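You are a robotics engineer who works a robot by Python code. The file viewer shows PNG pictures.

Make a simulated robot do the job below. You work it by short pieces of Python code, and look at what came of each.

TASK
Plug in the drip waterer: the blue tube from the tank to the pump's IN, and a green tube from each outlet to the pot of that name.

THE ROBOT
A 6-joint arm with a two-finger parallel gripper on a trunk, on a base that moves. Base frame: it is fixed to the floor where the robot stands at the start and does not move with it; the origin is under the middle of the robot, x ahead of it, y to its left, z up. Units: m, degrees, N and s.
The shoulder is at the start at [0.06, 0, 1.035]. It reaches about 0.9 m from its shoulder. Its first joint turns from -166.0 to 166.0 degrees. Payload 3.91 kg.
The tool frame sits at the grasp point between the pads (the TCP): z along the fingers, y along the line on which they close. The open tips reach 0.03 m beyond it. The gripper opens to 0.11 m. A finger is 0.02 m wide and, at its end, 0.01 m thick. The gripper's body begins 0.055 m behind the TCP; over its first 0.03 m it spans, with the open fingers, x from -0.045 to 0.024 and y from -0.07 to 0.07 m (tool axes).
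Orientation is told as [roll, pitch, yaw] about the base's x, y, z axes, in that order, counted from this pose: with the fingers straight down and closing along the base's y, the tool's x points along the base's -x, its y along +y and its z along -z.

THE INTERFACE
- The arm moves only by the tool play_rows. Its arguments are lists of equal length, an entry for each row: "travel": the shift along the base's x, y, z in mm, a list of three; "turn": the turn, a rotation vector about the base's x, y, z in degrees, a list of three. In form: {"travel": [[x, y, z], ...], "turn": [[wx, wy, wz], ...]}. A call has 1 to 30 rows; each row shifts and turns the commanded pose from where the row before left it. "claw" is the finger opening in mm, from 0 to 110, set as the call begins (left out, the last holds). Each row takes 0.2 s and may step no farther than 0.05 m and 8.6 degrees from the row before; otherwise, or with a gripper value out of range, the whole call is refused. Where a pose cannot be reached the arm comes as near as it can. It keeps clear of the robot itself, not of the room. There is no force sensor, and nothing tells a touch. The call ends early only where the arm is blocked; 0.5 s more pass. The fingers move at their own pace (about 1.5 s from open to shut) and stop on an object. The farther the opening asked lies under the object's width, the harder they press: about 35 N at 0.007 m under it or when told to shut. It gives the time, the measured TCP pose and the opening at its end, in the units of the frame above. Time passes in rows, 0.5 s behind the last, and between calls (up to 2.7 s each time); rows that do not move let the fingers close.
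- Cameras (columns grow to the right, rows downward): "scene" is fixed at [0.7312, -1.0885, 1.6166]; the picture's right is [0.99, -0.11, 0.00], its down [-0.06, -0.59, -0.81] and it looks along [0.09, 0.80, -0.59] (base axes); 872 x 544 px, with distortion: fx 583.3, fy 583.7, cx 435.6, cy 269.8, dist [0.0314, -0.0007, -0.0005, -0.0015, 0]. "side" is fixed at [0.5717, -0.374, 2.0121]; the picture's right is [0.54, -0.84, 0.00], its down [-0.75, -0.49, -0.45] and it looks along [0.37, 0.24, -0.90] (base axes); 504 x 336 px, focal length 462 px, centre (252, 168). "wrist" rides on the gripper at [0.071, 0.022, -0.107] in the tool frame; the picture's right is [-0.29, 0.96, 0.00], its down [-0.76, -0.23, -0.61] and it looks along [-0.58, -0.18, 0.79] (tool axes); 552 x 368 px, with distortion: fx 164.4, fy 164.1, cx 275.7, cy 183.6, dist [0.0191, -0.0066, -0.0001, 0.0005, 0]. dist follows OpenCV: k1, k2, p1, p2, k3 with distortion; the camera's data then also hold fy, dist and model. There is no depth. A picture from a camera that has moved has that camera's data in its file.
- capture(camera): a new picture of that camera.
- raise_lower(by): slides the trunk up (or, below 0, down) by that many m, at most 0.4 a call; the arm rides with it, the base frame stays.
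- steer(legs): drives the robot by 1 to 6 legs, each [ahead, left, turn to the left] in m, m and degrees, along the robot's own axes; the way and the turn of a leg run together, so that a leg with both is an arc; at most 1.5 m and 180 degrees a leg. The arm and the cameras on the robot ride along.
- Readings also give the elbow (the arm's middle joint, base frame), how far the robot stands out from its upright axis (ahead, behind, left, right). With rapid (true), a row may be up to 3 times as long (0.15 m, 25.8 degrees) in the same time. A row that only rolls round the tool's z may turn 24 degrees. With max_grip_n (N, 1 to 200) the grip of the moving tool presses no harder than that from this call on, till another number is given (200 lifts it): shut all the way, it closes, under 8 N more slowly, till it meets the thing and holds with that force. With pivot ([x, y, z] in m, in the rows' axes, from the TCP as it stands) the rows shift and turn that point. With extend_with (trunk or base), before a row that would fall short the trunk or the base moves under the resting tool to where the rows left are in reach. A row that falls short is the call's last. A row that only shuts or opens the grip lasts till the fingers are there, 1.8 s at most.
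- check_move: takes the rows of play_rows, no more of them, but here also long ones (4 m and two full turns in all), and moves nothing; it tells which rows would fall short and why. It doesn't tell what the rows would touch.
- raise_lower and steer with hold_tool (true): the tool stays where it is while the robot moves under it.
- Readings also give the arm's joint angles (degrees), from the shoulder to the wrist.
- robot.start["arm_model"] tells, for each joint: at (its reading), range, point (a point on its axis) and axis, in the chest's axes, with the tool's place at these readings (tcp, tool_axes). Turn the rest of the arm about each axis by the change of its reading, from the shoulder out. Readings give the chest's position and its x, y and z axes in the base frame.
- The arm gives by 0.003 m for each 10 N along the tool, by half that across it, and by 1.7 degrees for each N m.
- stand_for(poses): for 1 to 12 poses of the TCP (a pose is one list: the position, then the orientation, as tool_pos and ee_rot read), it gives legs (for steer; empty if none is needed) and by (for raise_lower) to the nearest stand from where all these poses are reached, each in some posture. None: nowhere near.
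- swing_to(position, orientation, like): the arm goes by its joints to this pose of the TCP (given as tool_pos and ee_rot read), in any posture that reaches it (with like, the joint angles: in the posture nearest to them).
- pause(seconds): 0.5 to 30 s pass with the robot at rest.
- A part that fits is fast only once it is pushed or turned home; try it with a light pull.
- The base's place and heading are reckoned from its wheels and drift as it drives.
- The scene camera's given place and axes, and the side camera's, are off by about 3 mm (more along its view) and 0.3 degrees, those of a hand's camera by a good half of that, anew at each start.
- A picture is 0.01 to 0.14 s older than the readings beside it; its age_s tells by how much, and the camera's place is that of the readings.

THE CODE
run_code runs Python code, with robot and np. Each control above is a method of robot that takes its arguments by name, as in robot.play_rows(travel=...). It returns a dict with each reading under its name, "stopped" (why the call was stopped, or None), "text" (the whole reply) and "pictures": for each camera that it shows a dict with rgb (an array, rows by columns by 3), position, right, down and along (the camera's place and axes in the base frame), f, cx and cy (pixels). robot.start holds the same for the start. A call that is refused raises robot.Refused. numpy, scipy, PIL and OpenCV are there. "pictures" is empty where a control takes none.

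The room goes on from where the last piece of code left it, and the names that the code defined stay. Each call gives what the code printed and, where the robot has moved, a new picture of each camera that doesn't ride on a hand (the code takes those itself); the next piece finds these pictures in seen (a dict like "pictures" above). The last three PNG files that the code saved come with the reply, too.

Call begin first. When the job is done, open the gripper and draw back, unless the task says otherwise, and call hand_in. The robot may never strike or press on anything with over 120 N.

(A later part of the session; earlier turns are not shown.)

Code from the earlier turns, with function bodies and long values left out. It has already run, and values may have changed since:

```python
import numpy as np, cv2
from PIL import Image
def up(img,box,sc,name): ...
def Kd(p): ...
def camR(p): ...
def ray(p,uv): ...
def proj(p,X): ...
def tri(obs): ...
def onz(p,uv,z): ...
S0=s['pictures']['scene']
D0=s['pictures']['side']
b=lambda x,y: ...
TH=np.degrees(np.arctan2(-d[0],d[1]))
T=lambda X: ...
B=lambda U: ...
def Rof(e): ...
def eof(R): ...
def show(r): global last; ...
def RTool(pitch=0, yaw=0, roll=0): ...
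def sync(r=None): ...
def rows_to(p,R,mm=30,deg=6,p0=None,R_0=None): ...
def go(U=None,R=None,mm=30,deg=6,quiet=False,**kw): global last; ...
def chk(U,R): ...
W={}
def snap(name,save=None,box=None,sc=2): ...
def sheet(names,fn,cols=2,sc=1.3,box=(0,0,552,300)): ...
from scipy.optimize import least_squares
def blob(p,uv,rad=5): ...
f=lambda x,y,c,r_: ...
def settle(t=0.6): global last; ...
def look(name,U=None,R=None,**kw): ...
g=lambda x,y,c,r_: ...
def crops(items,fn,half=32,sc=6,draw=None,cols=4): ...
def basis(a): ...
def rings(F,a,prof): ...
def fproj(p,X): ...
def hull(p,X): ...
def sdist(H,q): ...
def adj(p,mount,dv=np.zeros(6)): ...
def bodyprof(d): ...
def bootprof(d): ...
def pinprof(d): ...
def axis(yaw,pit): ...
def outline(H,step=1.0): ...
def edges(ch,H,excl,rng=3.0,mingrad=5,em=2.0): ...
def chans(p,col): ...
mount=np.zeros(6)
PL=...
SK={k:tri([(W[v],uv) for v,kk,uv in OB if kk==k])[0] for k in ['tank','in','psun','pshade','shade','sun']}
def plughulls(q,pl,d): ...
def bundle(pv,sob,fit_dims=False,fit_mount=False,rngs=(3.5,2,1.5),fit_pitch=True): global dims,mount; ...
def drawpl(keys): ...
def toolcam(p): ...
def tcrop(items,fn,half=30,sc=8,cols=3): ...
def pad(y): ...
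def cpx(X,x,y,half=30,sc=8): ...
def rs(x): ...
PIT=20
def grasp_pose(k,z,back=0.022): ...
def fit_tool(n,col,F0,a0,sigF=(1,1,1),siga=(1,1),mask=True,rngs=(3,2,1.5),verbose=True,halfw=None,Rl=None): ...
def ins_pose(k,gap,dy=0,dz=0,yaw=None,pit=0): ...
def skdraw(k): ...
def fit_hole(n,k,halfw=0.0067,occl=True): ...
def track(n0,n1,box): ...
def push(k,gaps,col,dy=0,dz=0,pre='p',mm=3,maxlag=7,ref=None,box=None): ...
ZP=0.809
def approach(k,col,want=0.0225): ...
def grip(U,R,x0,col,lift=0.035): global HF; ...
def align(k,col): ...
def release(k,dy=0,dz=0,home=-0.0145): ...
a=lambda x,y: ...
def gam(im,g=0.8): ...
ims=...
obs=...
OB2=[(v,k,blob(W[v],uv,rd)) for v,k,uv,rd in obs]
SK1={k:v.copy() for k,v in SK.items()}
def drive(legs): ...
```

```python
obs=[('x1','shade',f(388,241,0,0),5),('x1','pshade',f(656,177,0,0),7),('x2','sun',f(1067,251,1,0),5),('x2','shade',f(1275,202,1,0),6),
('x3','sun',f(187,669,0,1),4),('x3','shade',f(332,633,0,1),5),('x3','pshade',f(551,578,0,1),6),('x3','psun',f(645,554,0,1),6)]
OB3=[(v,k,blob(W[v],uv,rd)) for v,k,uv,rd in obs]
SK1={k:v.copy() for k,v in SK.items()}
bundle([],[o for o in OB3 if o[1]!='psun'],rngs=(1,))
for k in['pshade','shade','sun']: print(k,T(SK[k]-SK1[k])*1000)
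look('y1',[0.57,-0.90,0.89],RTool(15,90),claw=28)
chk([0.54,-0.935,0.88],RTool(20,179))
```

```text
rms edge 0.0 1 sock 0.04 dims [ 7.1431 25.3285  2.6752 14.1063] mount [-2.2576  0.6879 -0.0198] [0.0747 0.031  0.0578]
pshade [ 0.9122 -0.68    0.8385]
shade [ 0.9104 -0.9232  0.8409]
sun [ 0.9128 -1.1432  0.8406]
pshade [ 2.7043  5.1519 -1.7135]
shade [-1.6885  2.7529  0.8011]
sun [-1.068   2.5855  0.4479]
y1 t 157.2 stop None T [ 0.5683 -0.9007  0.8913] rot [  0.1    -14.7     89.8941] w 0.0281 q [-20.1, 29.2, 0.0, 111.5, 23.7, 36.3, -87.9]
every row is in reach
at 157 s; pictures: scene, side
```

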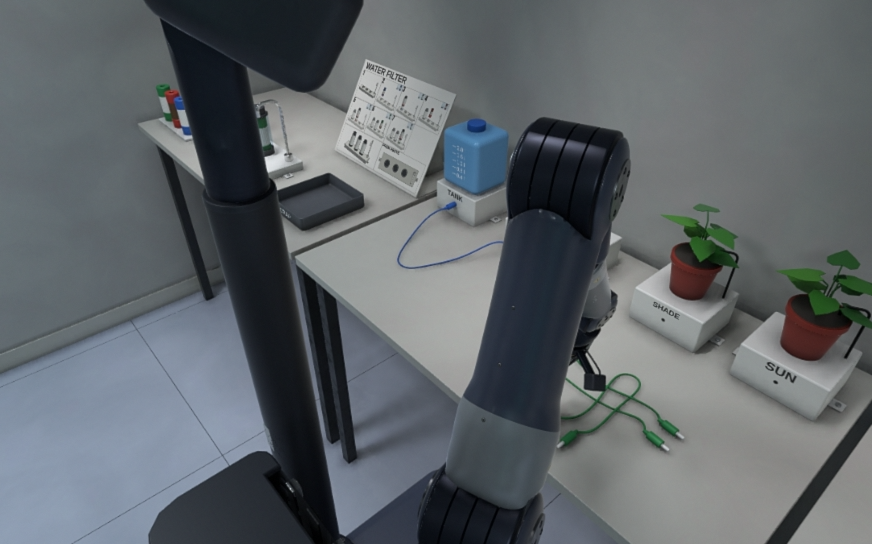

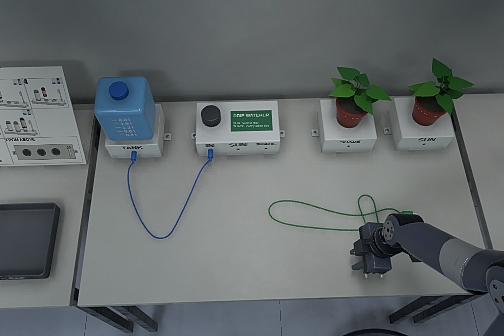

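```python
def sockfit(OBs):
    for k in sorted({o[1] for o in OBs}):
        oo=[(adj(W[v],mount),uv) for v,kk,uv in OBs if kk==k]
        def rs(x):
            o=[(fproj(q,x)[0]-uv)/0.7 for q,uv in oo];return np.r_[np.concatenate(o),(x[2]-0.8403)/0.0002]
        so=least_squares(rs,SK[k],x_scale=1e-3);print(k,T(so.x),'moved',T(so.x-SK[k])*1000,(so.fun*0.7).round(1));SK[k]=so.x
sockfit(OB3)
look('y2',[0.53,-0.935,0.88],RTool(18,179))
sheet(['y1','y2'],'a.png',sc=2,box=(100,0,460,260))
```

```text
pshade [ 0.91   -0.6823  0.8403] moved [-2.1927 -2.2911  1.7774] [ 0.3 -0.2 -0.3  0.4 -0.1]
psun [ 0.9082 -0.602   0.8403] moved [-0.7295  2.9857  0.1094] [ 0. -0.  0.]
shade [ 0.9108 -0.9231  0.8403] moved [ 0.4687  0.1315 -0.5633] [-0.1 -0.8 -0.1  0.5  0.2 -0.3  0.1]
sun [ 0.9126 -1.1433  0.8403] moved [-0.1734 -0.076  -0.3227] [ 0.   0.3 -0.  -0.4  0. ]
y2 t 161.1 stop None T [ 0.5295 -0.935   0.8793] rot [   0.4     -18.1    -181.4059] w 0.0281 q [-21.3, 34.2, 0.0, 106.4, 8.2, 56.4, -162.1]
at 161 s; pictures: scene, side, a.png
```

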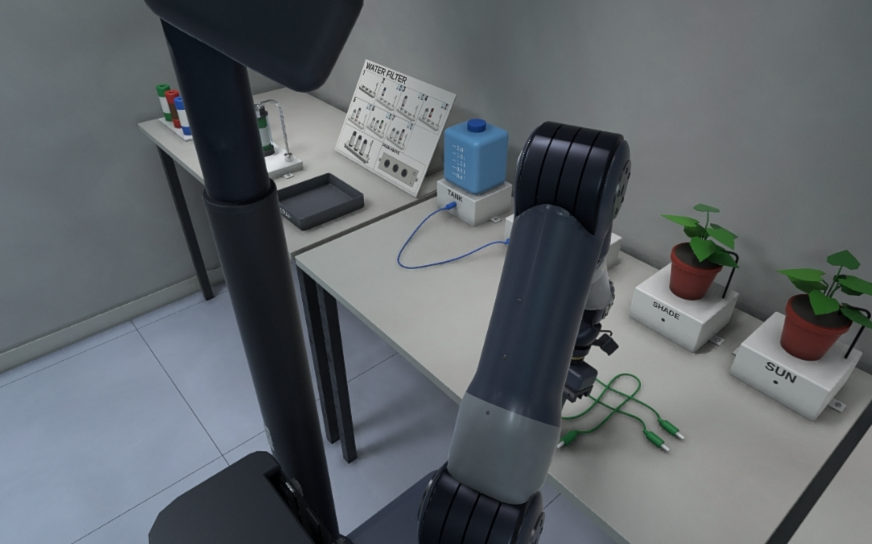

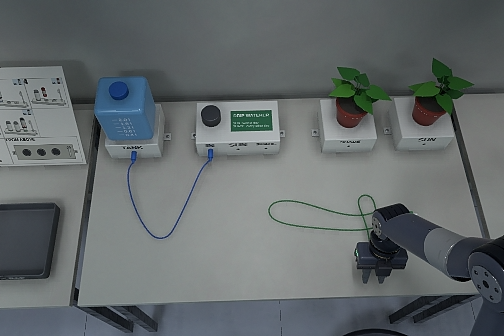

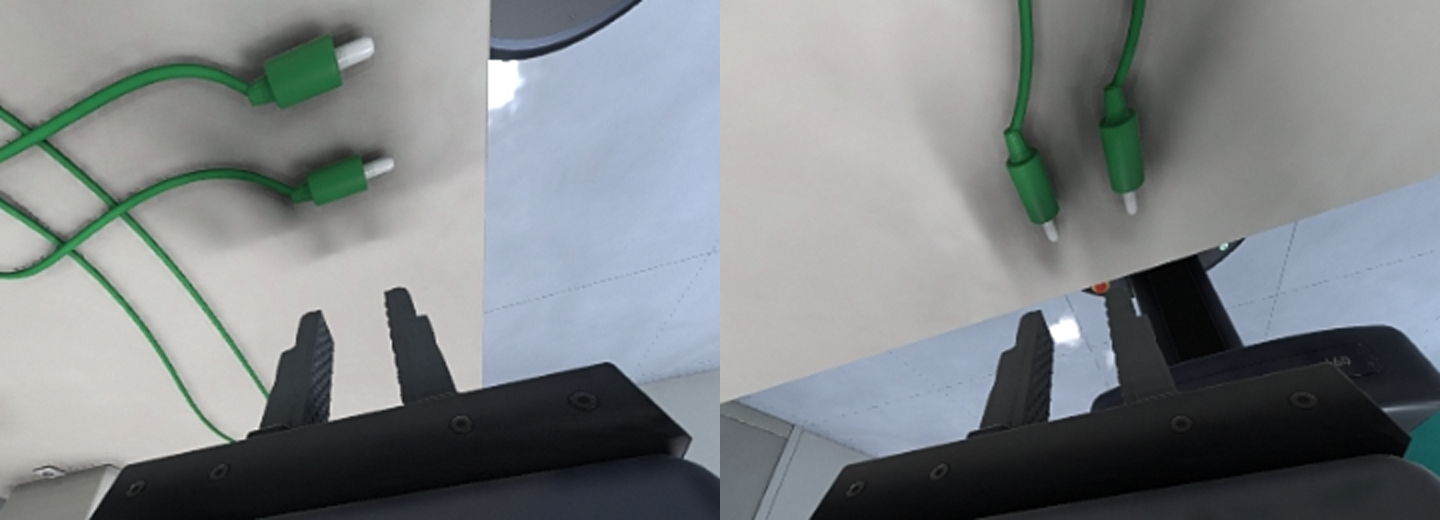

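```python
def initplug(k,n,tip,rear):
    q=adj(W[n],mount);t=onz(q,tip,ZP);b_=onz(q,rear,ZP);d=T(t-b_);yaw=np.arctan2(d[1],d[0])
    PL[k]=np.r_[t-axis(yaw,0)*0.0141,yaw,0];print(k,T(PL[k][:3]),np.degrees(yaw),np.linalg.norm(d))
initplug('s1','y1',g(394,163,0,0),g(296,197,0,0));initplug('s2','y1',g(374,44,0,0),g(252,95,0,0))
bundle([(v,k) for v in['y1','y2','x4'] for k in['s1','s2']],[],rngs=(4,3,2,1.5))
crops([(n,PL[k][:3]) for k in['s1','s2'] for n in['y1','y2','x4']],'b.png',half=40,sc=5,draw=drawpl(['s1','s2']),cols=3)
```

```text
s1 [ 0.5504 -0.9323  0.809 ] 179.76959195810213 0.04815527837472867
s2 [ 0.5503 -0.9726  0.809 ] 179.9084989742433 0.04870699136915196
rms edge 0.3 728 sock 0.0 dims [ 7.1429 25.3284  2.6752 14.1063] mount [-2.2576  0.6879 -0.0198] [0.0747 0.031  0.0578]
s1 [ 0.551  -0.933   0.8086] [179.3853  -1.4705]
s2 [ 0.5508 -0.9728  0.8089] [179.9893  -0.3315]
at 161 s; pictures: b.png
```

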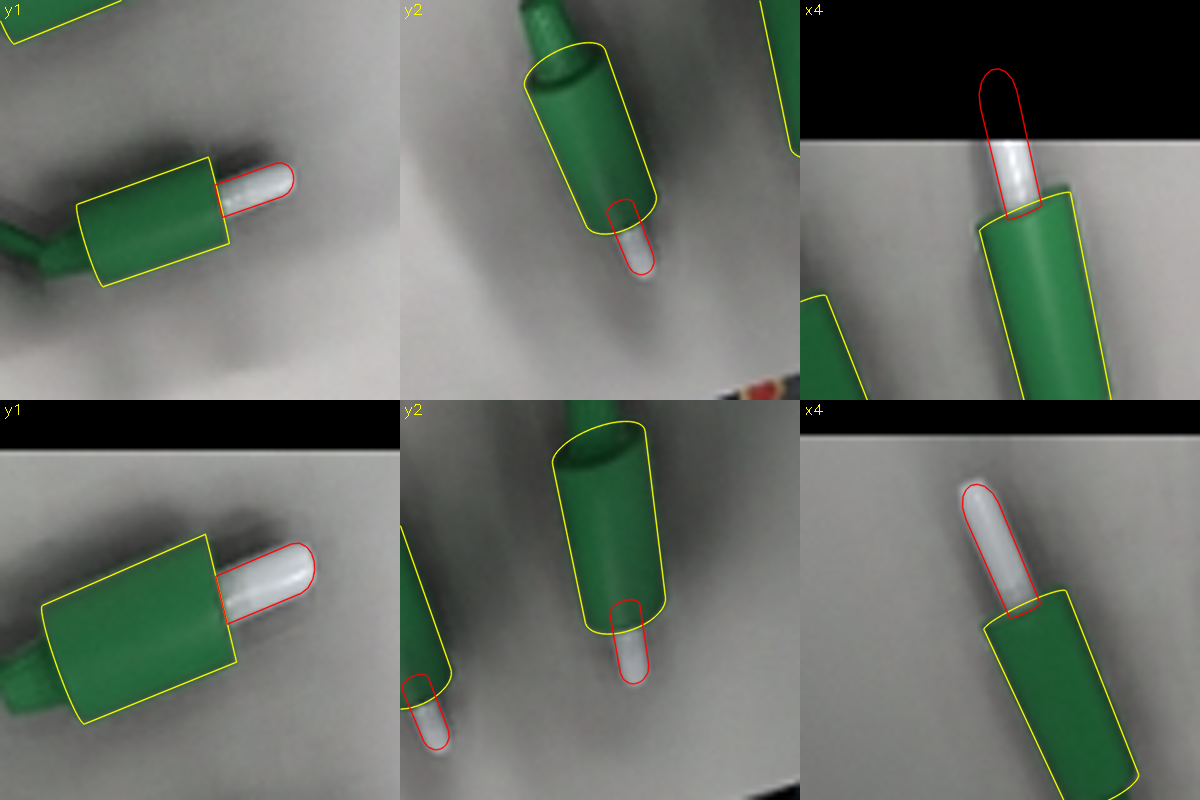

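```python
U,R,x0,its=approach('s1','g');tcrop(its,'a.png')
```

```text
a0 t 163.8 stop None T [ 0.5729 -0.9349  0.8361] rot [   0.3     -19.7    -180.9059] w 0.0281 q [-18.9, 44.7, 0.0, 97.7, 7.9, 56.4, -165.0]
a0 F [ 24.4937  -3.4955 -28.4078] ang [0.2524 0.008 ] n 65 9 rms 0.2
a1 t 164.9 stop None T [ 0.5719 -0.9307  0.832 ] rot [   0.3     -19.8    -180.9059] w 0.028 q [-19.2, 45.4, 0.0, 97.9, 8.2, 55.7, -164.9]
a1 F [ 21.0972  -1.6277 -22.6848] ang [0.4909 0.0114] n 67 8 rms 0.24
at 165 s; pictures: scene, side, a.png
```

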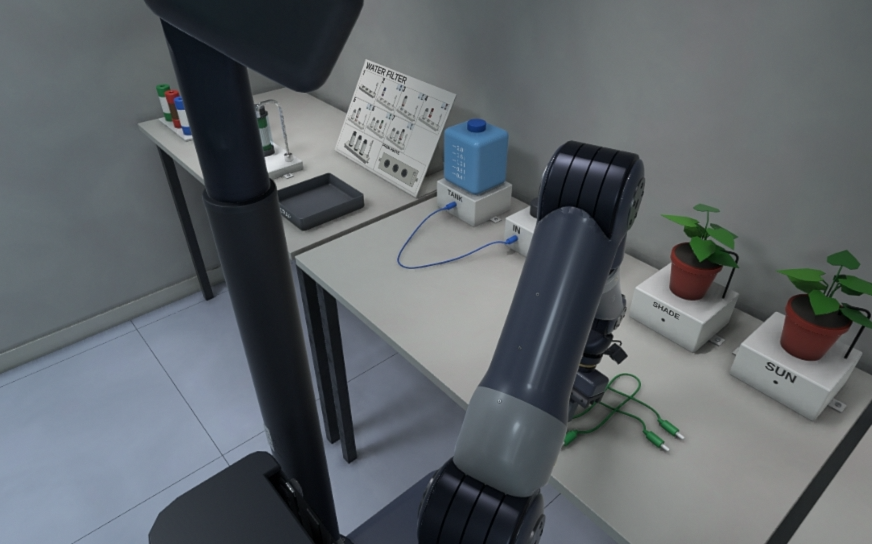

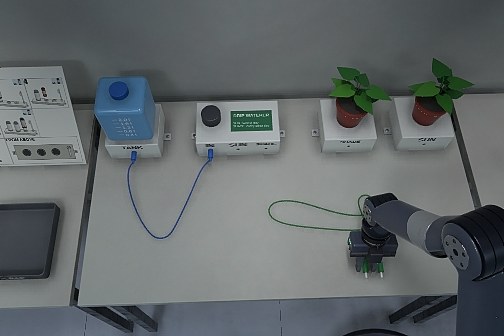

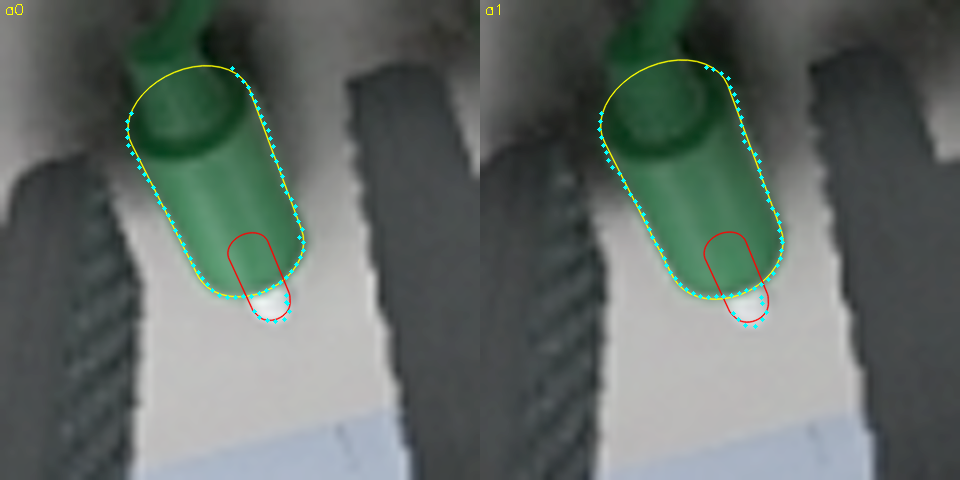

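```python
U=U-T(axis(PL['s1'][3],0))*0.001;look('a1',U,R,mm=4)
x0,it=fit_tool('a1','g',[.022,-0.0014,ZP-0.8317],[0,0],sigF=(3,3,0.3),siga=(1.5,0.3))
its=grip(U,R,x0,'g')
go([0.63,-0.86,0.885],RTool(PIT,135),mm=15,deg=5)
go([0.72,-0.83,0.885],RTool(PIT,90),mm=15,deg=5)
snap('m1')
go([0.78,-0.86,0.88],RTool(PIT,45),mm=15,deg=5)
U,R=ins_pose('shade',0.06,0.006,0.005);go(U,R,mm=15,deg=5)
snap('m2');sheet(['m1','m2'],'a.png')
```

```text
a1 t 166.0 stop None T [ 0.5721 -0.9309  0.8319] rot [   0.2     -20.2    -180.7059] w 0.0278 q [-19.0, 45.6, 0.0, 97.6, 8.3, 56.2, -165.3]
a1 F [ 21.2029  -1.7232 -22.721 ] ang [ 0.2465 -0.0084] n 67 8 rms 0.24
d1 t 167.4 stop None T [ 0.5726 -0.9311  0.8321] rot [   0.      -20.1    -180.6059] w 0.0133 q [-19.1, 45.6, 0.0, 97.4, 8.5, 56.3, -165.3]
d1 F [ 21.4537  -1.359  -22.7066] ang [ 0.0113 -0.0147] n 36 3 rms 0.17
d2 t 169.2 stop None T [ 0.5727 -0.9323  0.8644] rot [   0.3     -20.3    -180.7059] w 0.0133 q [-19.0, 41.1, 0.0, 97.2, 7.8, 60.9, -164.5]
d2 F [ 21.5453  -1.1523 -22.7059] ang [-0.0539  0.1726] n 35 3 rms 0.25
t 171.9 stop None T [ 0.6277 -0.86    0.8844] rot [  0.3    -20.     134.8941] w 0.0133 q [-20.2, 42.9, 0.0, 88.4, 21.3, 59.0, -126.6]
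   err mm [-2.3336  0.0385 -0.6   ] deg [-0.1992  0.1995 -0.0032]
t 174.2 stop None T [ 0.721  -0.8306  0.883 ] rot [  0.3    -19.8     89.9941] w 0.0133 q [-19.6, 47.8, 0.0, 78.8, 25.1, 49.2, -85.6]
   err mm [ 1.0342 -0.5852 -2.    ] deg [-0.2     0.2821  0.0963]
t 176.5 stop None T [ 0.7786 -0.8598  0.8785] rot [ -0.1    -19.7     45.0941] w 0.0133 q [-18.3, 48.9, 0.0, 77.7, 14.3, 36.3, -36.4]
   err mm [-1.3537  0.2464 -1.5   ] deg [-0.2788  0.1454  0.0602]
t 178.7 stop None T [ 0.8149 -0.9166  0.8678] rot [ -0.1    -19.5      0.5941] w 0.0133 q [-16.8, 51.6, 0.0, 74.8, -10.0, 35.0, 24.2]
   err mm [-0.2151  0.111  -0.2361] deg [-0.0988  0.4991  0.0904]
at 179 s; pictures: scene, side, a.png
```

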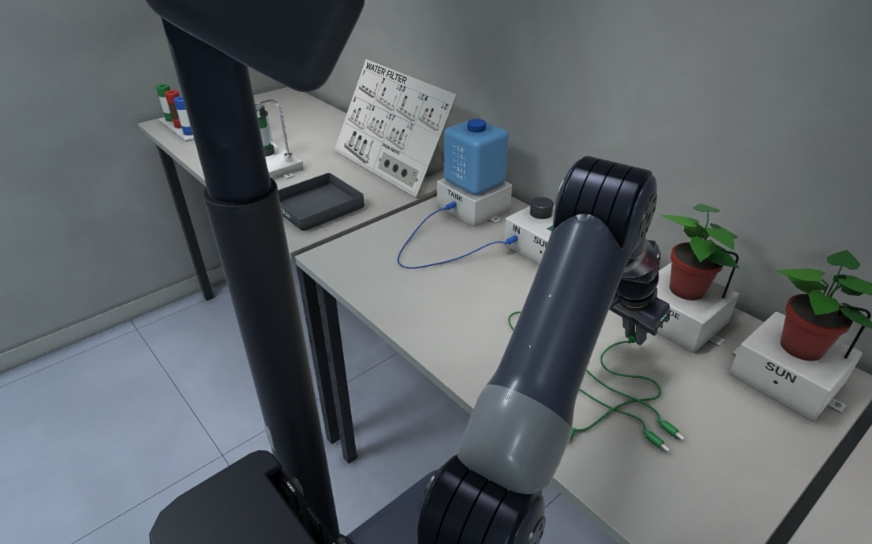

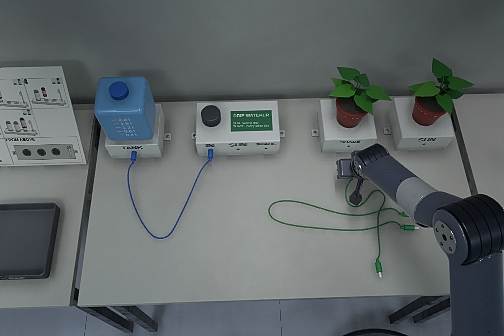

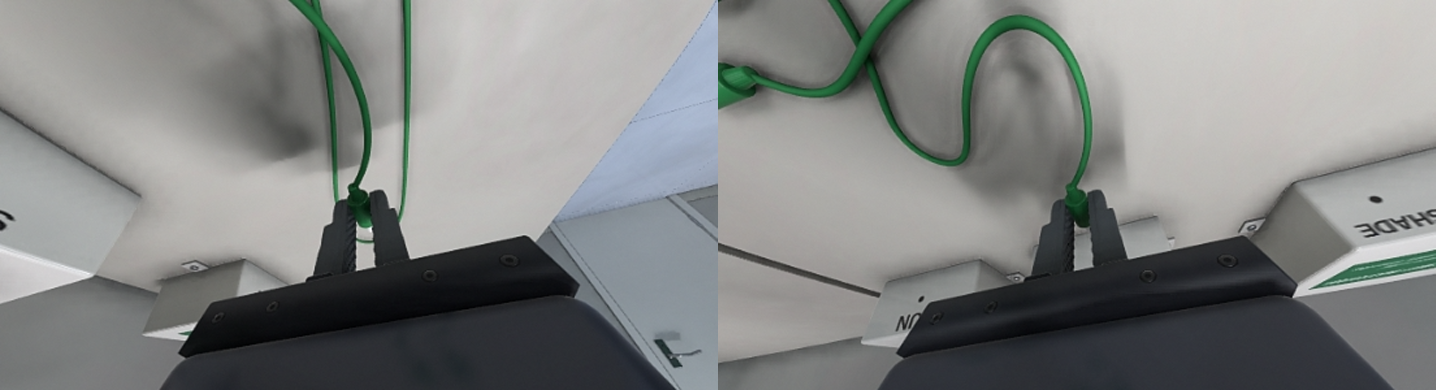

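```python
dy,dz,it2=align('shade','g');tcrop(it2,'a.png',half=24,sc=10)
```

```text
i0 t 180.8 stop None T [ 0.8495 -0.9185  0.8621] rot [  0.2    -20.       0.0941] w 0.0133 q [-15.7, 55.9, 0.0, 67.1, -8.6, 38.0, 22.2]
i0 hole-tip pred [25.7107 -4.9455  0.6438] seen [25.7107 -4.8871  2.5018] n 5
i0 F [ 21.3756  -1.1334 -22.7661] ang [ 0.1545 -0.2303] n 33 0 rms 0.24
i1 t 182.4 stop None T [ 0.8632 -0.9174  0.8645] rot [  0.2    -20.       0.0941] w 0.0133 q [-15.2, 57.5, 0.0, 63.6, -8.0, 39.9, 21.1]
i1 hole-tip pred [12.4121 -4.6792 -1.0636] seen [12.4121 -3.776   0.8698] n 8
i2 t 183.7 stop None T [ 0.8691 -0.9218  0.8648] rot [  0.2    -20.       0.0941] w 0.0133 q [-14.6, 58.0, 0.0, 62.2, -7.6, 40.7, 20.2]
i2 hole-tip pred [ 6.4408 -0.5974 -1.7652] seen [ 6.4408 -0.5066 -1.1774] n 3
dy,dz 1.2858576642521762 2.360131449130387
at 184 s; pictures: scene, side, a.png
```

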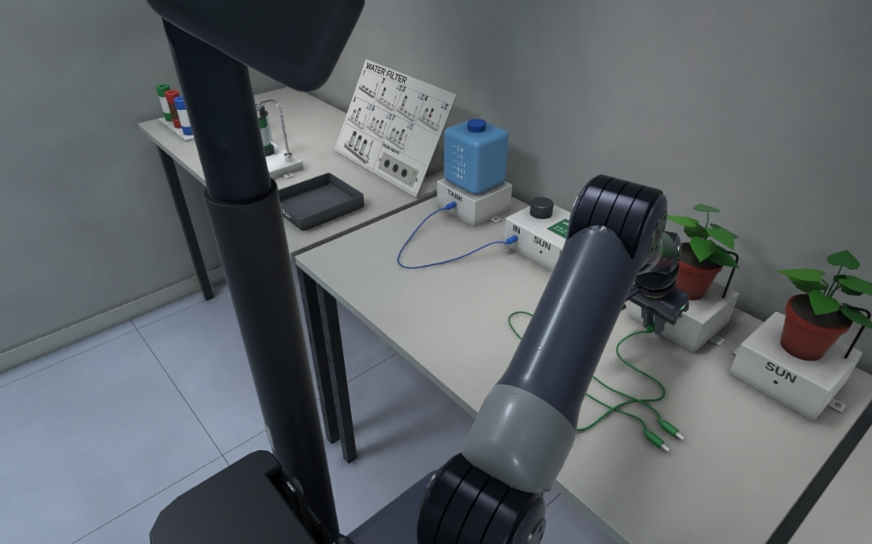

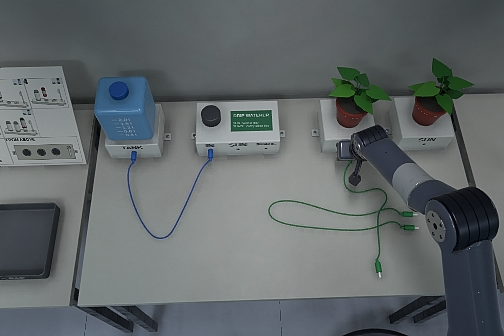

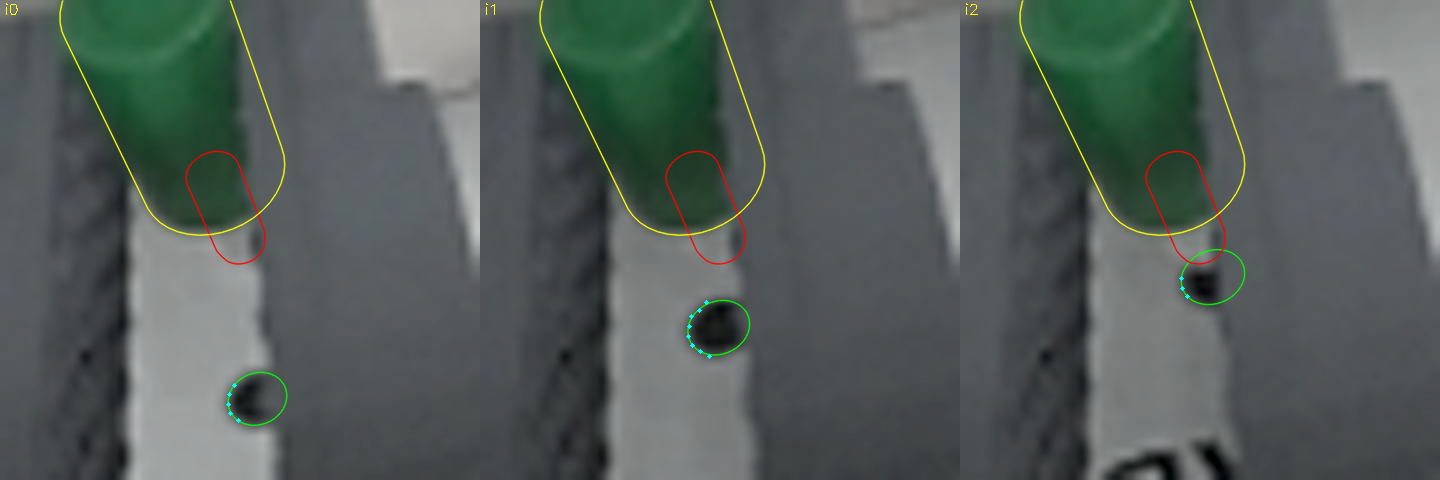

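```python
dy,dz=0.0009,0.0012
its=push('shade',[2,-1,-4,-7],'g',dy,dz,maxlag=2.5)
tcrop(its,'a.png',half=22,sc=8,cols=4)
```

```text
gap 2 lag [-1.  -1.8 -0.4] cam [-1.6 -1.  -1. ] rot [ 0.19  0.   -0.31] w 0.0133 q [-14.5, 58.6, 0.0, 61.2, -7.5, 41.0, 20.0] slip [-0.4 -0.  -0.1] [ 0.1 -0.1] 
gap -1 lag [-1.1 -1.8 -0.9] cam [-2.4 -1.1 -2.8] rot [ 0.19  0.   -0.31] w 0.0133 q [-14.4, 59.1, 0.0, 60.4, -7.4, 41.4, 19.8] slip [-0.2 -0.  -0. ] [ 0.2 -0.1] 
gap -4 lag [-0.7 -1.  -0.5] cam [ 0.4 -0.2  0.4] rot [ 0.09  0.   -0.44] w 0.0133 q [-14.4, 59.4, 0.0, 59.5, -7.5, 41.9, 19.9] slip [-0.3  0.2 -0. ] [ 0.3 -0.2] 
gap -7 lag [-1.7 -0.2  0.6] cam [-2.   0.8 -1.4] rot [ 0.09  0.1  -0.34] w 0.0133 q [-14.3, 59.7, 0.0, 58.8, -7.3, 42.3, 19.5] slip [-0.3  0.2 -0. ] [ 0.4 -0.6]
at 189 s; pictures: scene, side, a.png
```

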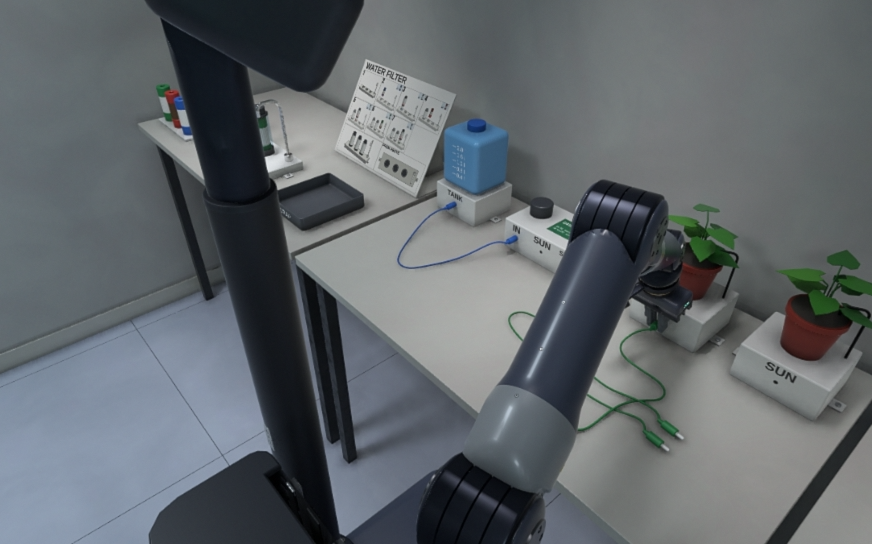

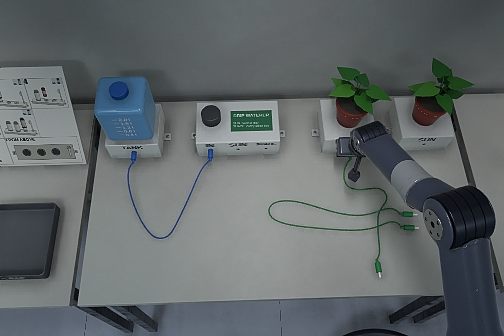

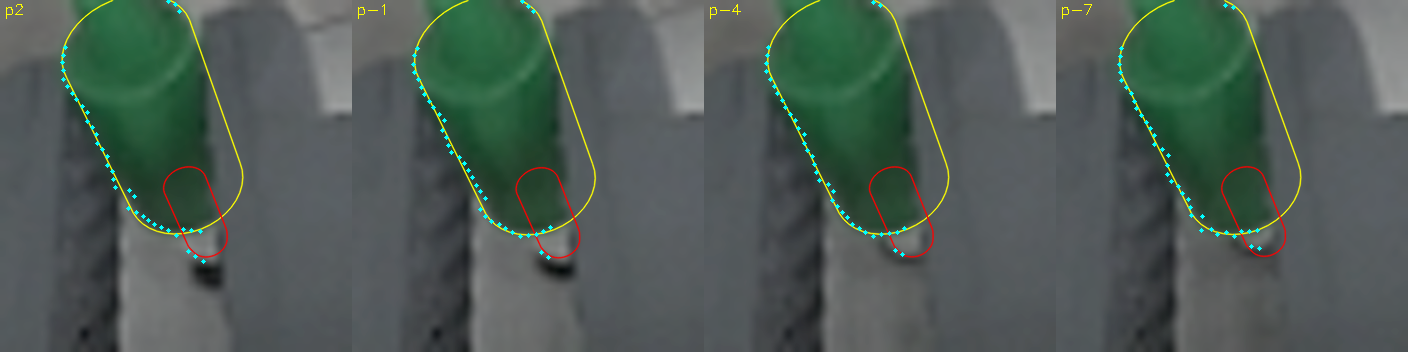

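```python
bx=(279,188,288,198)
its=push('shade',[-12,-16,-18,-20,-21.5],'g',dy+0.0002,dz,ref='p-7',box=bx,maxlag=7)
tcrop(its,'a.png',half=30,sc=6,cols=3)
```

```text
gap -12 lag [-2.4  0.2 -0.3] cam [-2.   0.4 -0.9] rot [ 0.19  0.3  -0.21] w 0.0133 q [-14.2, 60.4, 0.0, 57.4, -7.0, 43.3, 19.1] slip [ 0.2 -0.  -0. ] [ 0.1 -0.1] [-1.03 -2.19]
gap -16 lag [-4.9 -1.4  0.7] cam [-4.5 -0.5  0.8] rot [ 0.09  0.7  -0.34] w 0.0133 q [-14.2, 60.8, 0.0, 56.5, -6.8, 44.1, 19.0] slip [-0.1  0.1 -0. ] [ 0.2 -0.2] [-1.7  -3.12]
gap -18 lag [-3.9 -0.1  0.9] cam [-3.2 -0.6  1. ] rot [ 0.09  0.4  -0.44] w 0.0133 q [-14.1, 61.2, 0.0, 55.8, -6.8, 44.3, 18.9] slip [-0.1 -0.1 -0. ] [ 0.  -0.1] [-2.51 -4.57]
gap -20 lag [-5.5 -0.2  1. ] cam [-4.1 -0.8  0. ] rot [ 0.19  0.5  -0.21] w 0.0133 q [-14.0, 61.3, 0.0, 55.4, -6.6, 44.6, 18.5] slip [-0.2 -0.  -0.1] [ 0.  -0.3] [-2.56 -4.91]
gap -21.5 lag [-6.  -1.1 -0.5] cam [-6.8 -0.6  1.7] rot [ 0.28  0.8  -0.08] w 0.0133 q [-14.0, 61.5, 0.0, 55.1, -6.5, 45.0, 18.4] slip [-0.4  0.  -0.1] [ 0.1 -0.5] [-2.61 -5.07]
at 194 s; pictures: scene, side, a.png
```

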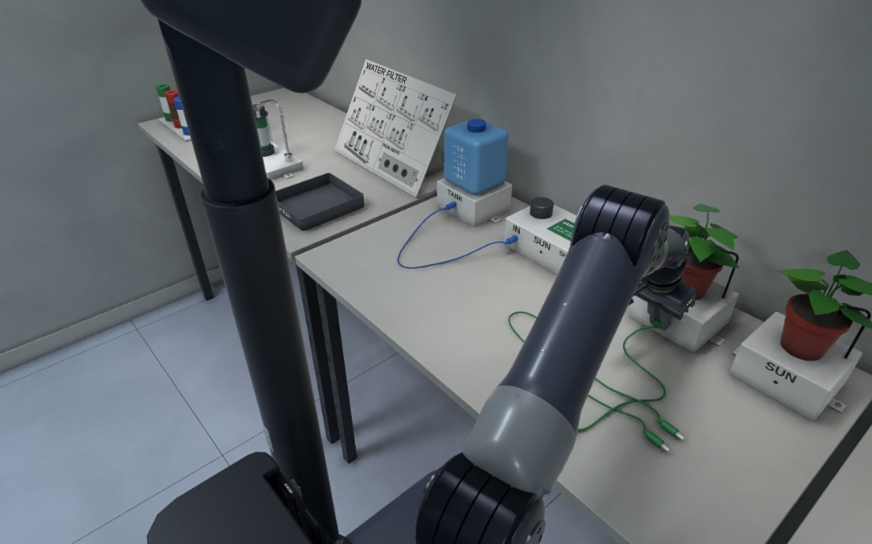

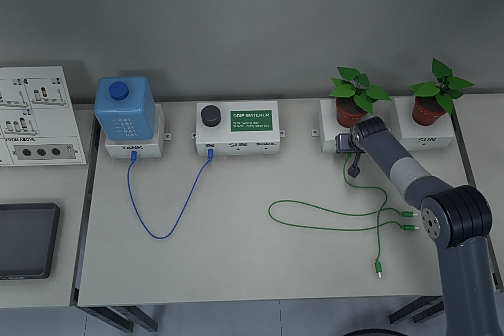

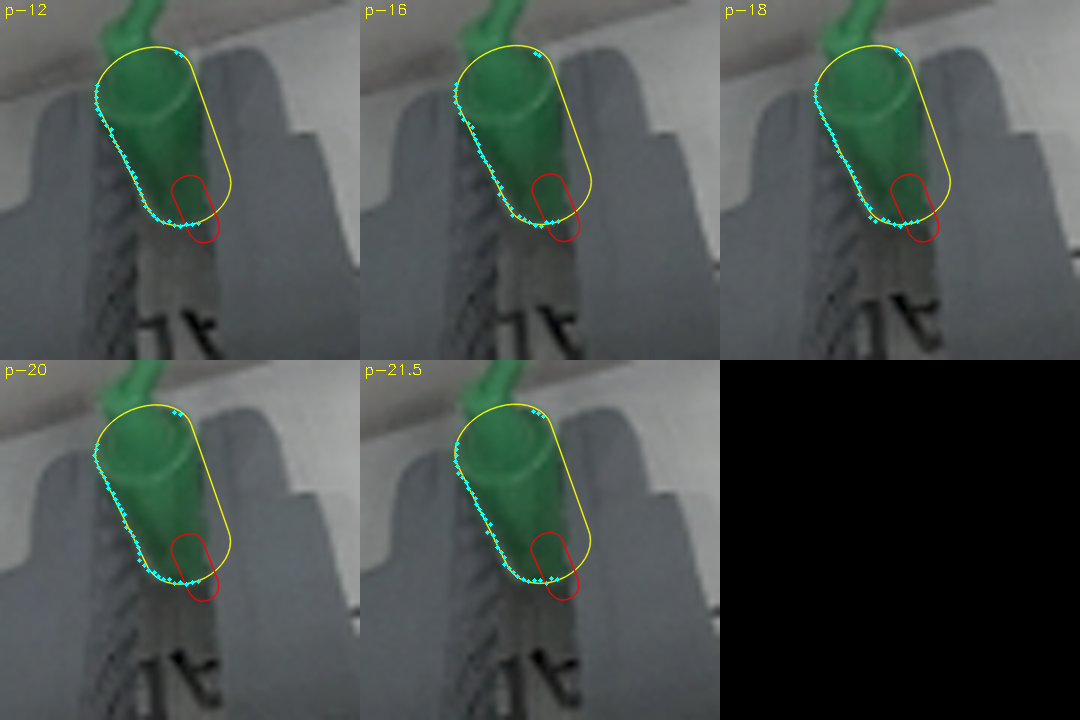

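```python
its=push('shade',[-15.5,-13.3],'g',dy,dz+0.0005,ref='p-7',box=bx,pre='q')
release('shade',dy,dz-0.0005,home=-0.015)
look('c4',[0.80,-0.95,0.91],RTool(22,0),claw=100)
go([0.66,-1.05,0.96],RTool(20,0))
drive([[0.005,0.265,0]])
look('z1',[0.82,-0.66,0.885],RTool(25,0))
look('z2',[0.82,-0.60,0.885],RTool(25,0))
look('z3',[0.81,-0.78,0.89],RTool(25,0))
sheet(['c4','z1','z2','z3'],'a.png')
```

```text
gap -15.5 lag [-0.3 -0.9 -1.3] cam [-1.3 -1.2  0.3] rot [ 0.28  0.1  -0.07] w 0.0133 q [-14.0, 60.9, 0.0, 56.2, -6.7, 43.8, 18.7] slip [-0.2 -0.1 -0. ] [ 0.  -0.2] [-2.47 -4.75]
gap -13.3 lag [ 1.8 -0.9 -1.5] cam [ 1.2 -1.3 -1.6] rot [ 0.28 -0.1  -0.07] w 0.0133 q [-14.1, 60.7, 0.0, 56.7, -6.9, 43.1, 18.9] slip [-0.4  0.2 -0.1] [ 0.4 -0.5] [-2.41 -4.6 ]
t 197.9 stop None T [ 0.8907 -0.9222  0.8634] rot [  0.2    -19.8      0.2941] w 0.0297 q [-14.1, 61.0, 0.0, 56.1, -6.8, 43.8, 18.8]
t 199.9 stop None T [ 0.8695 -0.9219  0.9063] rot [  0.2    -19.8      0.2941] w 0.0297 q [-14.7, 54.4, 0.0, 61.0, -6.9, 45.5, 19.2]
   err mm [-0.2401 -0.5494 -0.7222] deg [ 0.1867  0.2012 -0.1078]
c4 t 201.5 stop None T [ 0.7998 -0.9525  0.9091] rot [  0.3    -21.8     -0.4059] w 0.0997 q [-13.7, 43.9, 0.0, 81.3, -9.3, 33.9, 21.5]
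t 203.6 stop None T [ 0.6604 -1.051   0.9591] rot [  0.2    -20.      -0.2059] w 0.0997 q [-3.1, 20.3, 0.0, 108.7, -2.3, 31.1, 5.8]
   err mm [ 0.3949 -1.0141 -0.9   ] deg [ 0.1879 -0.0003 -0.1375]
t 206.7 stop None T [ 0.6629 -0.7773  0.9592] rot [  0.2    -20.      -0.2059] w 0.0997 q [-3.1, 20.3, 0.0, 108.6, -2.4, 31.1, 6.0]
base [ 0.1957 -0.7995  0.    ] 0.6941448131124375 [0.493, 0.296, 0.296, 0.296]
z1 t 209.9 stop None T [ 0.8198 -0.6593  0.8848] rot [  0.     -24.7     -0.0059] w 0.0997 q [-15.5, 48.3, 0.0, 79.0, -13.8, 29.5, 27.0]
z2 t 211.6 stop None T [ 0.8212 -0.5991  0.8852] rot [  0.     -24.7     -0.0059] w 0.0997 q [-21.9, 50.8, 0.0, 74.1, -17.1, 33.3, 35.2]
z3 t 214.4 stop None T [ 0.8098 -0.7813  0.8911] rot [  0.     -24.7     -0.0059] w 0.0997 q [-1.7, 44.3, 0.0, 85.6, -2.4, 25.4, 4.4]
at 214 s; pictures: scene, side, a.png
```

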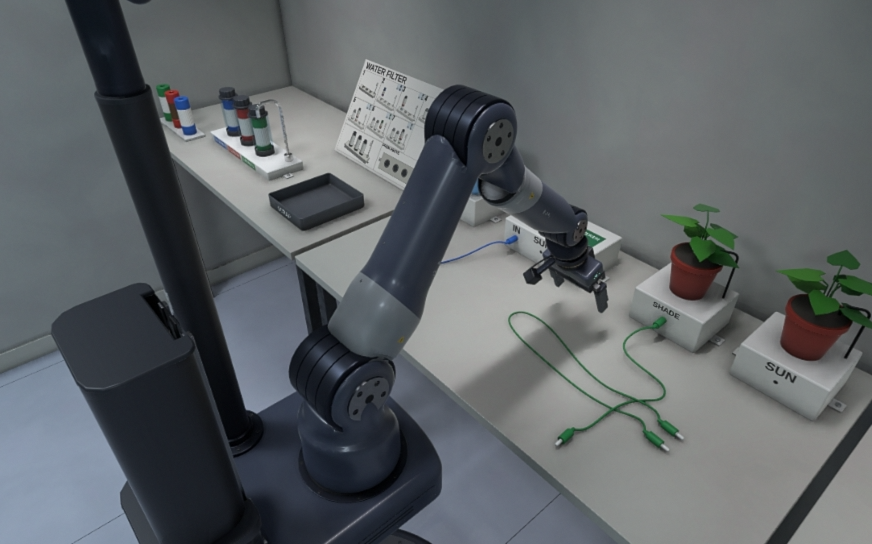

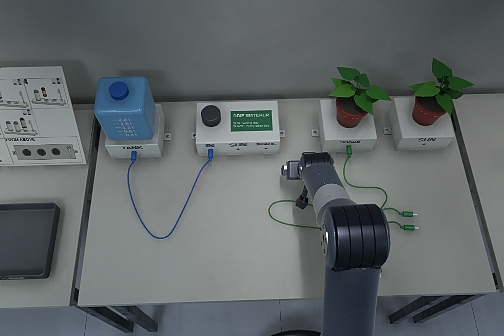

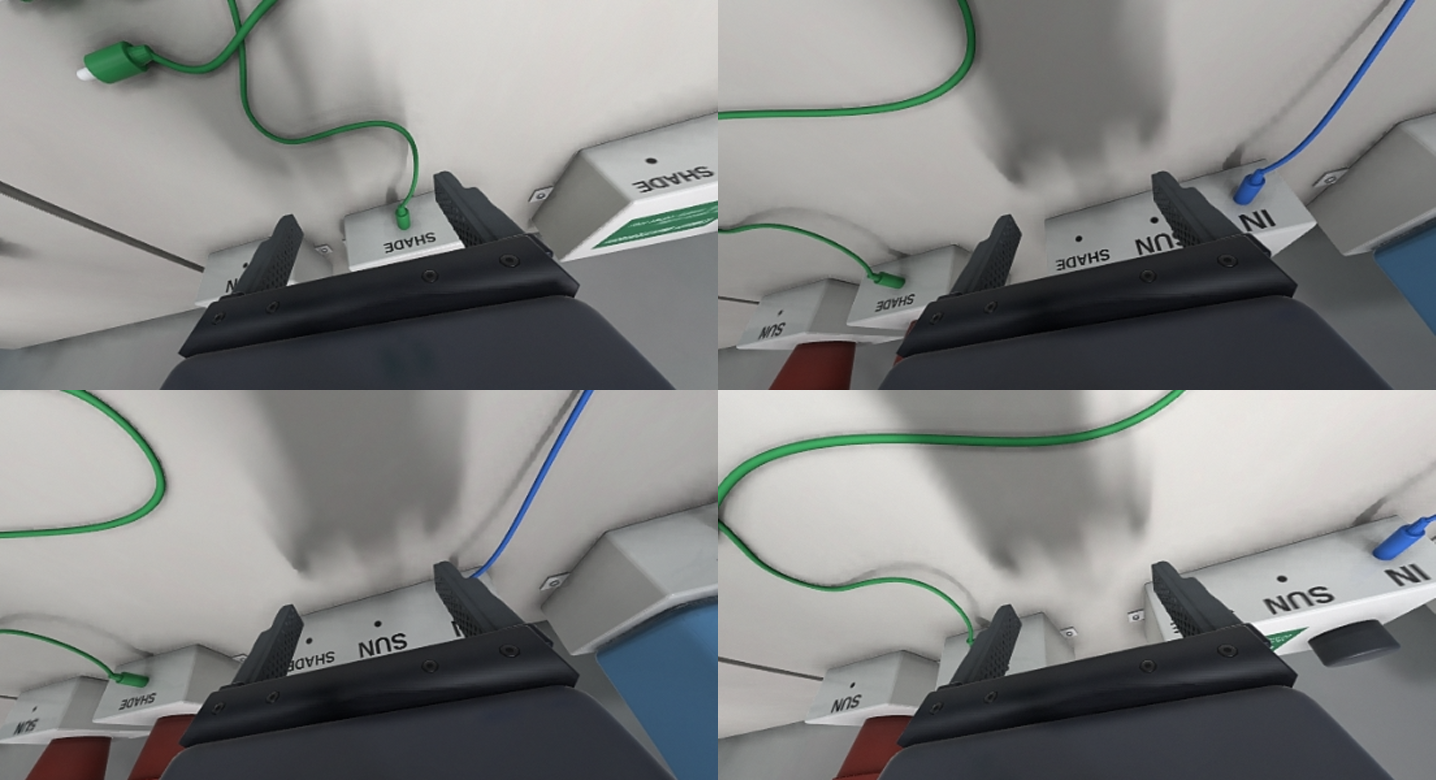

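```python
obs=[('z1','pshade',f(1079,238,1,0),5),('z1','psun',f(1154,219,1,0),5),('z1','sun',f(781,313,1,0),4),('z2','psun',f(378,623,0,1),5),('z2','pshade',f(309,640,0,1),5),('z3','psun',f(1282,578,1,1),6),('z3','sun',f(852,685,1,1),4)]
sockfit([(v,k,blob(W[v],uv,rd)) for v,k,uv,rd in obs])
go([0.74,-0.90,0.91],RTool(20,-10),quiet=True)
look('h1',[0.745,-1.08,0.885],RTool(15,-20),claw=28)
look('h2',[0.70,-1.115,0.88],RTool(18,-90))
sheet(['h1','h2'],'a.png',sc=2,box=(100,0,460,260))
```

```text
pshade [ 0.9104 -0.6819  0.8403] moved [0.3554 0.4012 0.0194] [-0.2 -0.5  0.2  0.5  0. ]
psun [ 0.9085 -0.6012  0.8403] moved [0.3868 0.7766 0.0422] [ 0.  -0.8  0.4  0.2 -0.4  0.   0.1]
sun [ 0.9163 -1.1434  0.8403] moved [ 3.7153 -0.0785  0.0207] [ 0.5 -0.8 -0.5  0.3  0.1]
h1 t 218.5 stop None T [ 0.7445 -1.0813  0.8836] rot [  0.     -15.     -20.0059] w 0.028 q [31.4, 48.6, 0.0, 76.1, 4.2, 40.6, -13.3]
h2 t 221.8 stop None T [ 0.7003 -1.1144  0.8783] rot [ -0.2    -18.1    -89.9059] w 0.028 q [30.0, 49.5, 0.0, 76.0, -21.7, 47.6, 74.5]
at 222 s; pictures: scene, side, a.png
```

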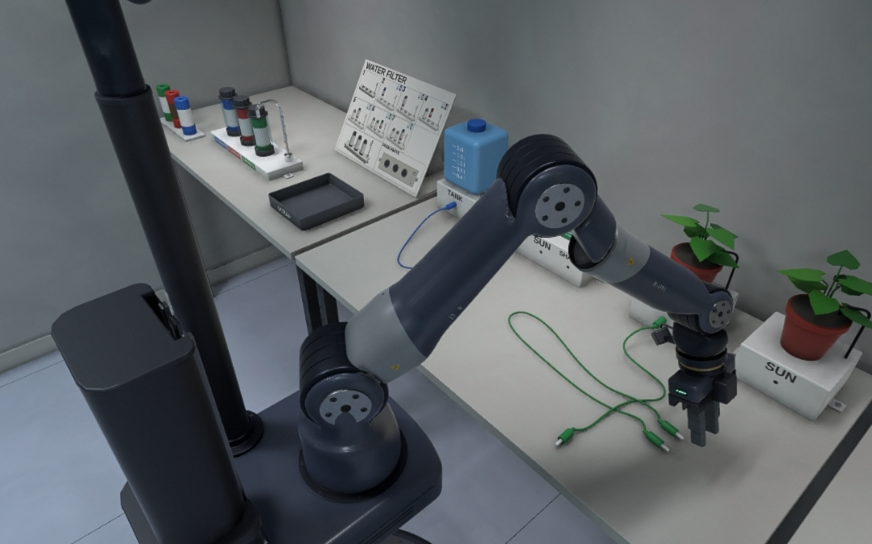

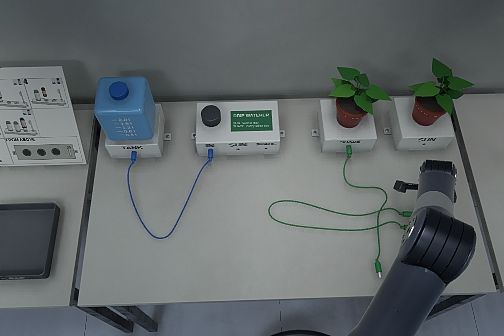

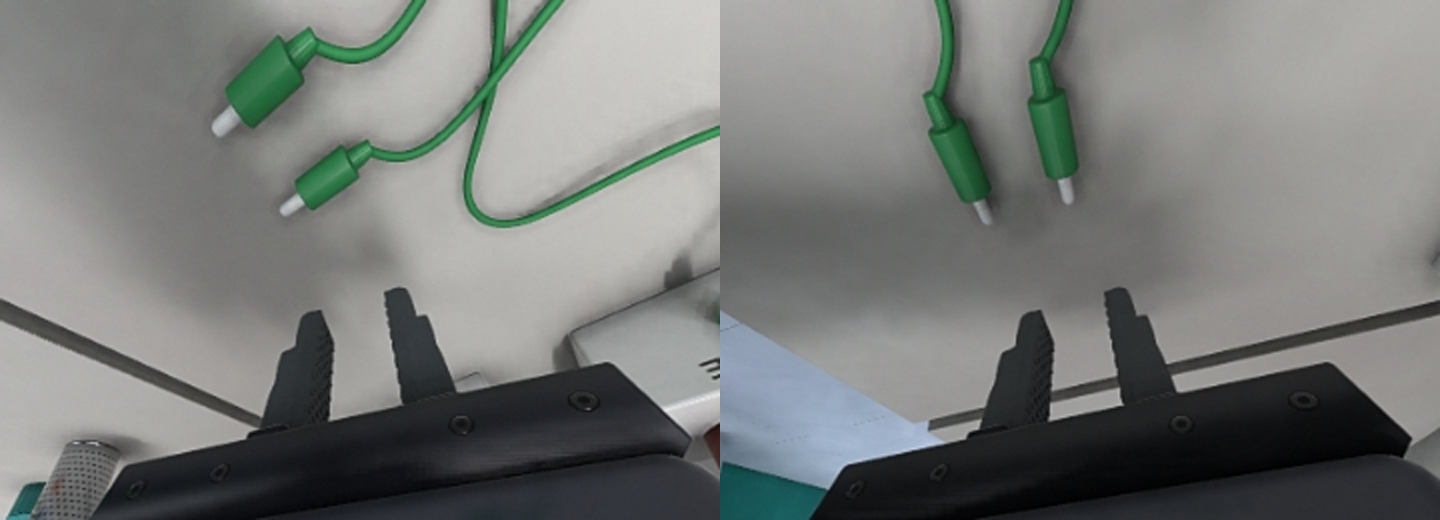

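```python
initplug('g1','h2',g(1068,204,1,0),g(1040,62,1,0));initplug('g2','h2',g(990,224,1,0),g(932,95,1,0))
bundle([(v,k) for v in['h1','h2'] for k in['g1','g2']],[],rngs=(4,3,2,1.5))
crops([(n,PL[k][:3]) for k in['g1','g2'] for n in['h1','h2']],'b.png',half=40,sc=4,draw=drawpl(['g1','g2']),cols=4)
U,R,x0,its=approach('g1','g');tcrop(its,'a.png')
```

```text
g1 [ 0.7096 -1.0827  0.809 ] -95.59472316508014 0.04942055756683291
g2 [ 0.6715 -1.08    0.809 ] -94.2297366109356 0.04959402138871575
rms edge 0.19 480 sock 0.0 dims [ 7.1428 25.3284  2.6752 14.1063] mount [-2.2576  0.6879 -0.0198] [0.0747 0.031  0.0578]
g1 [ 0.7107 -1.0822  0.8081] [-94.3111   1.2578]
g2 [ 0.6717 -1.0794  0.808 ] [-94.43    0.898]
a0 t 224.6 stop None T [ 0.714  -1.0602  0.8366] rot [ -0.1    -20.     -94.4059] w 0.028 q [22.8, 53.3, 0.0, 78.6, -27.4, 45.2, 91.4]
a0 F [ 21.7083  -4.1627 -28.5017] ang [0.1735 0.0242] n 66 7 rms 0.21
a1 t 226.0 stop None T [ 0.7123 -1.0589  0.8316] rot [  0.     -20.     -94.4059] w 0.0279 q [22.8, 53.5, 0.0, 79.4, -27.8, 44.3, 92.0]
a1 F [ 20.994   -1.1315 -22.6587] ang [-0.4317  0.0212] n 67 8 rms 0.28
at 226 s; pictures: scene, side, b.png, a.png
```

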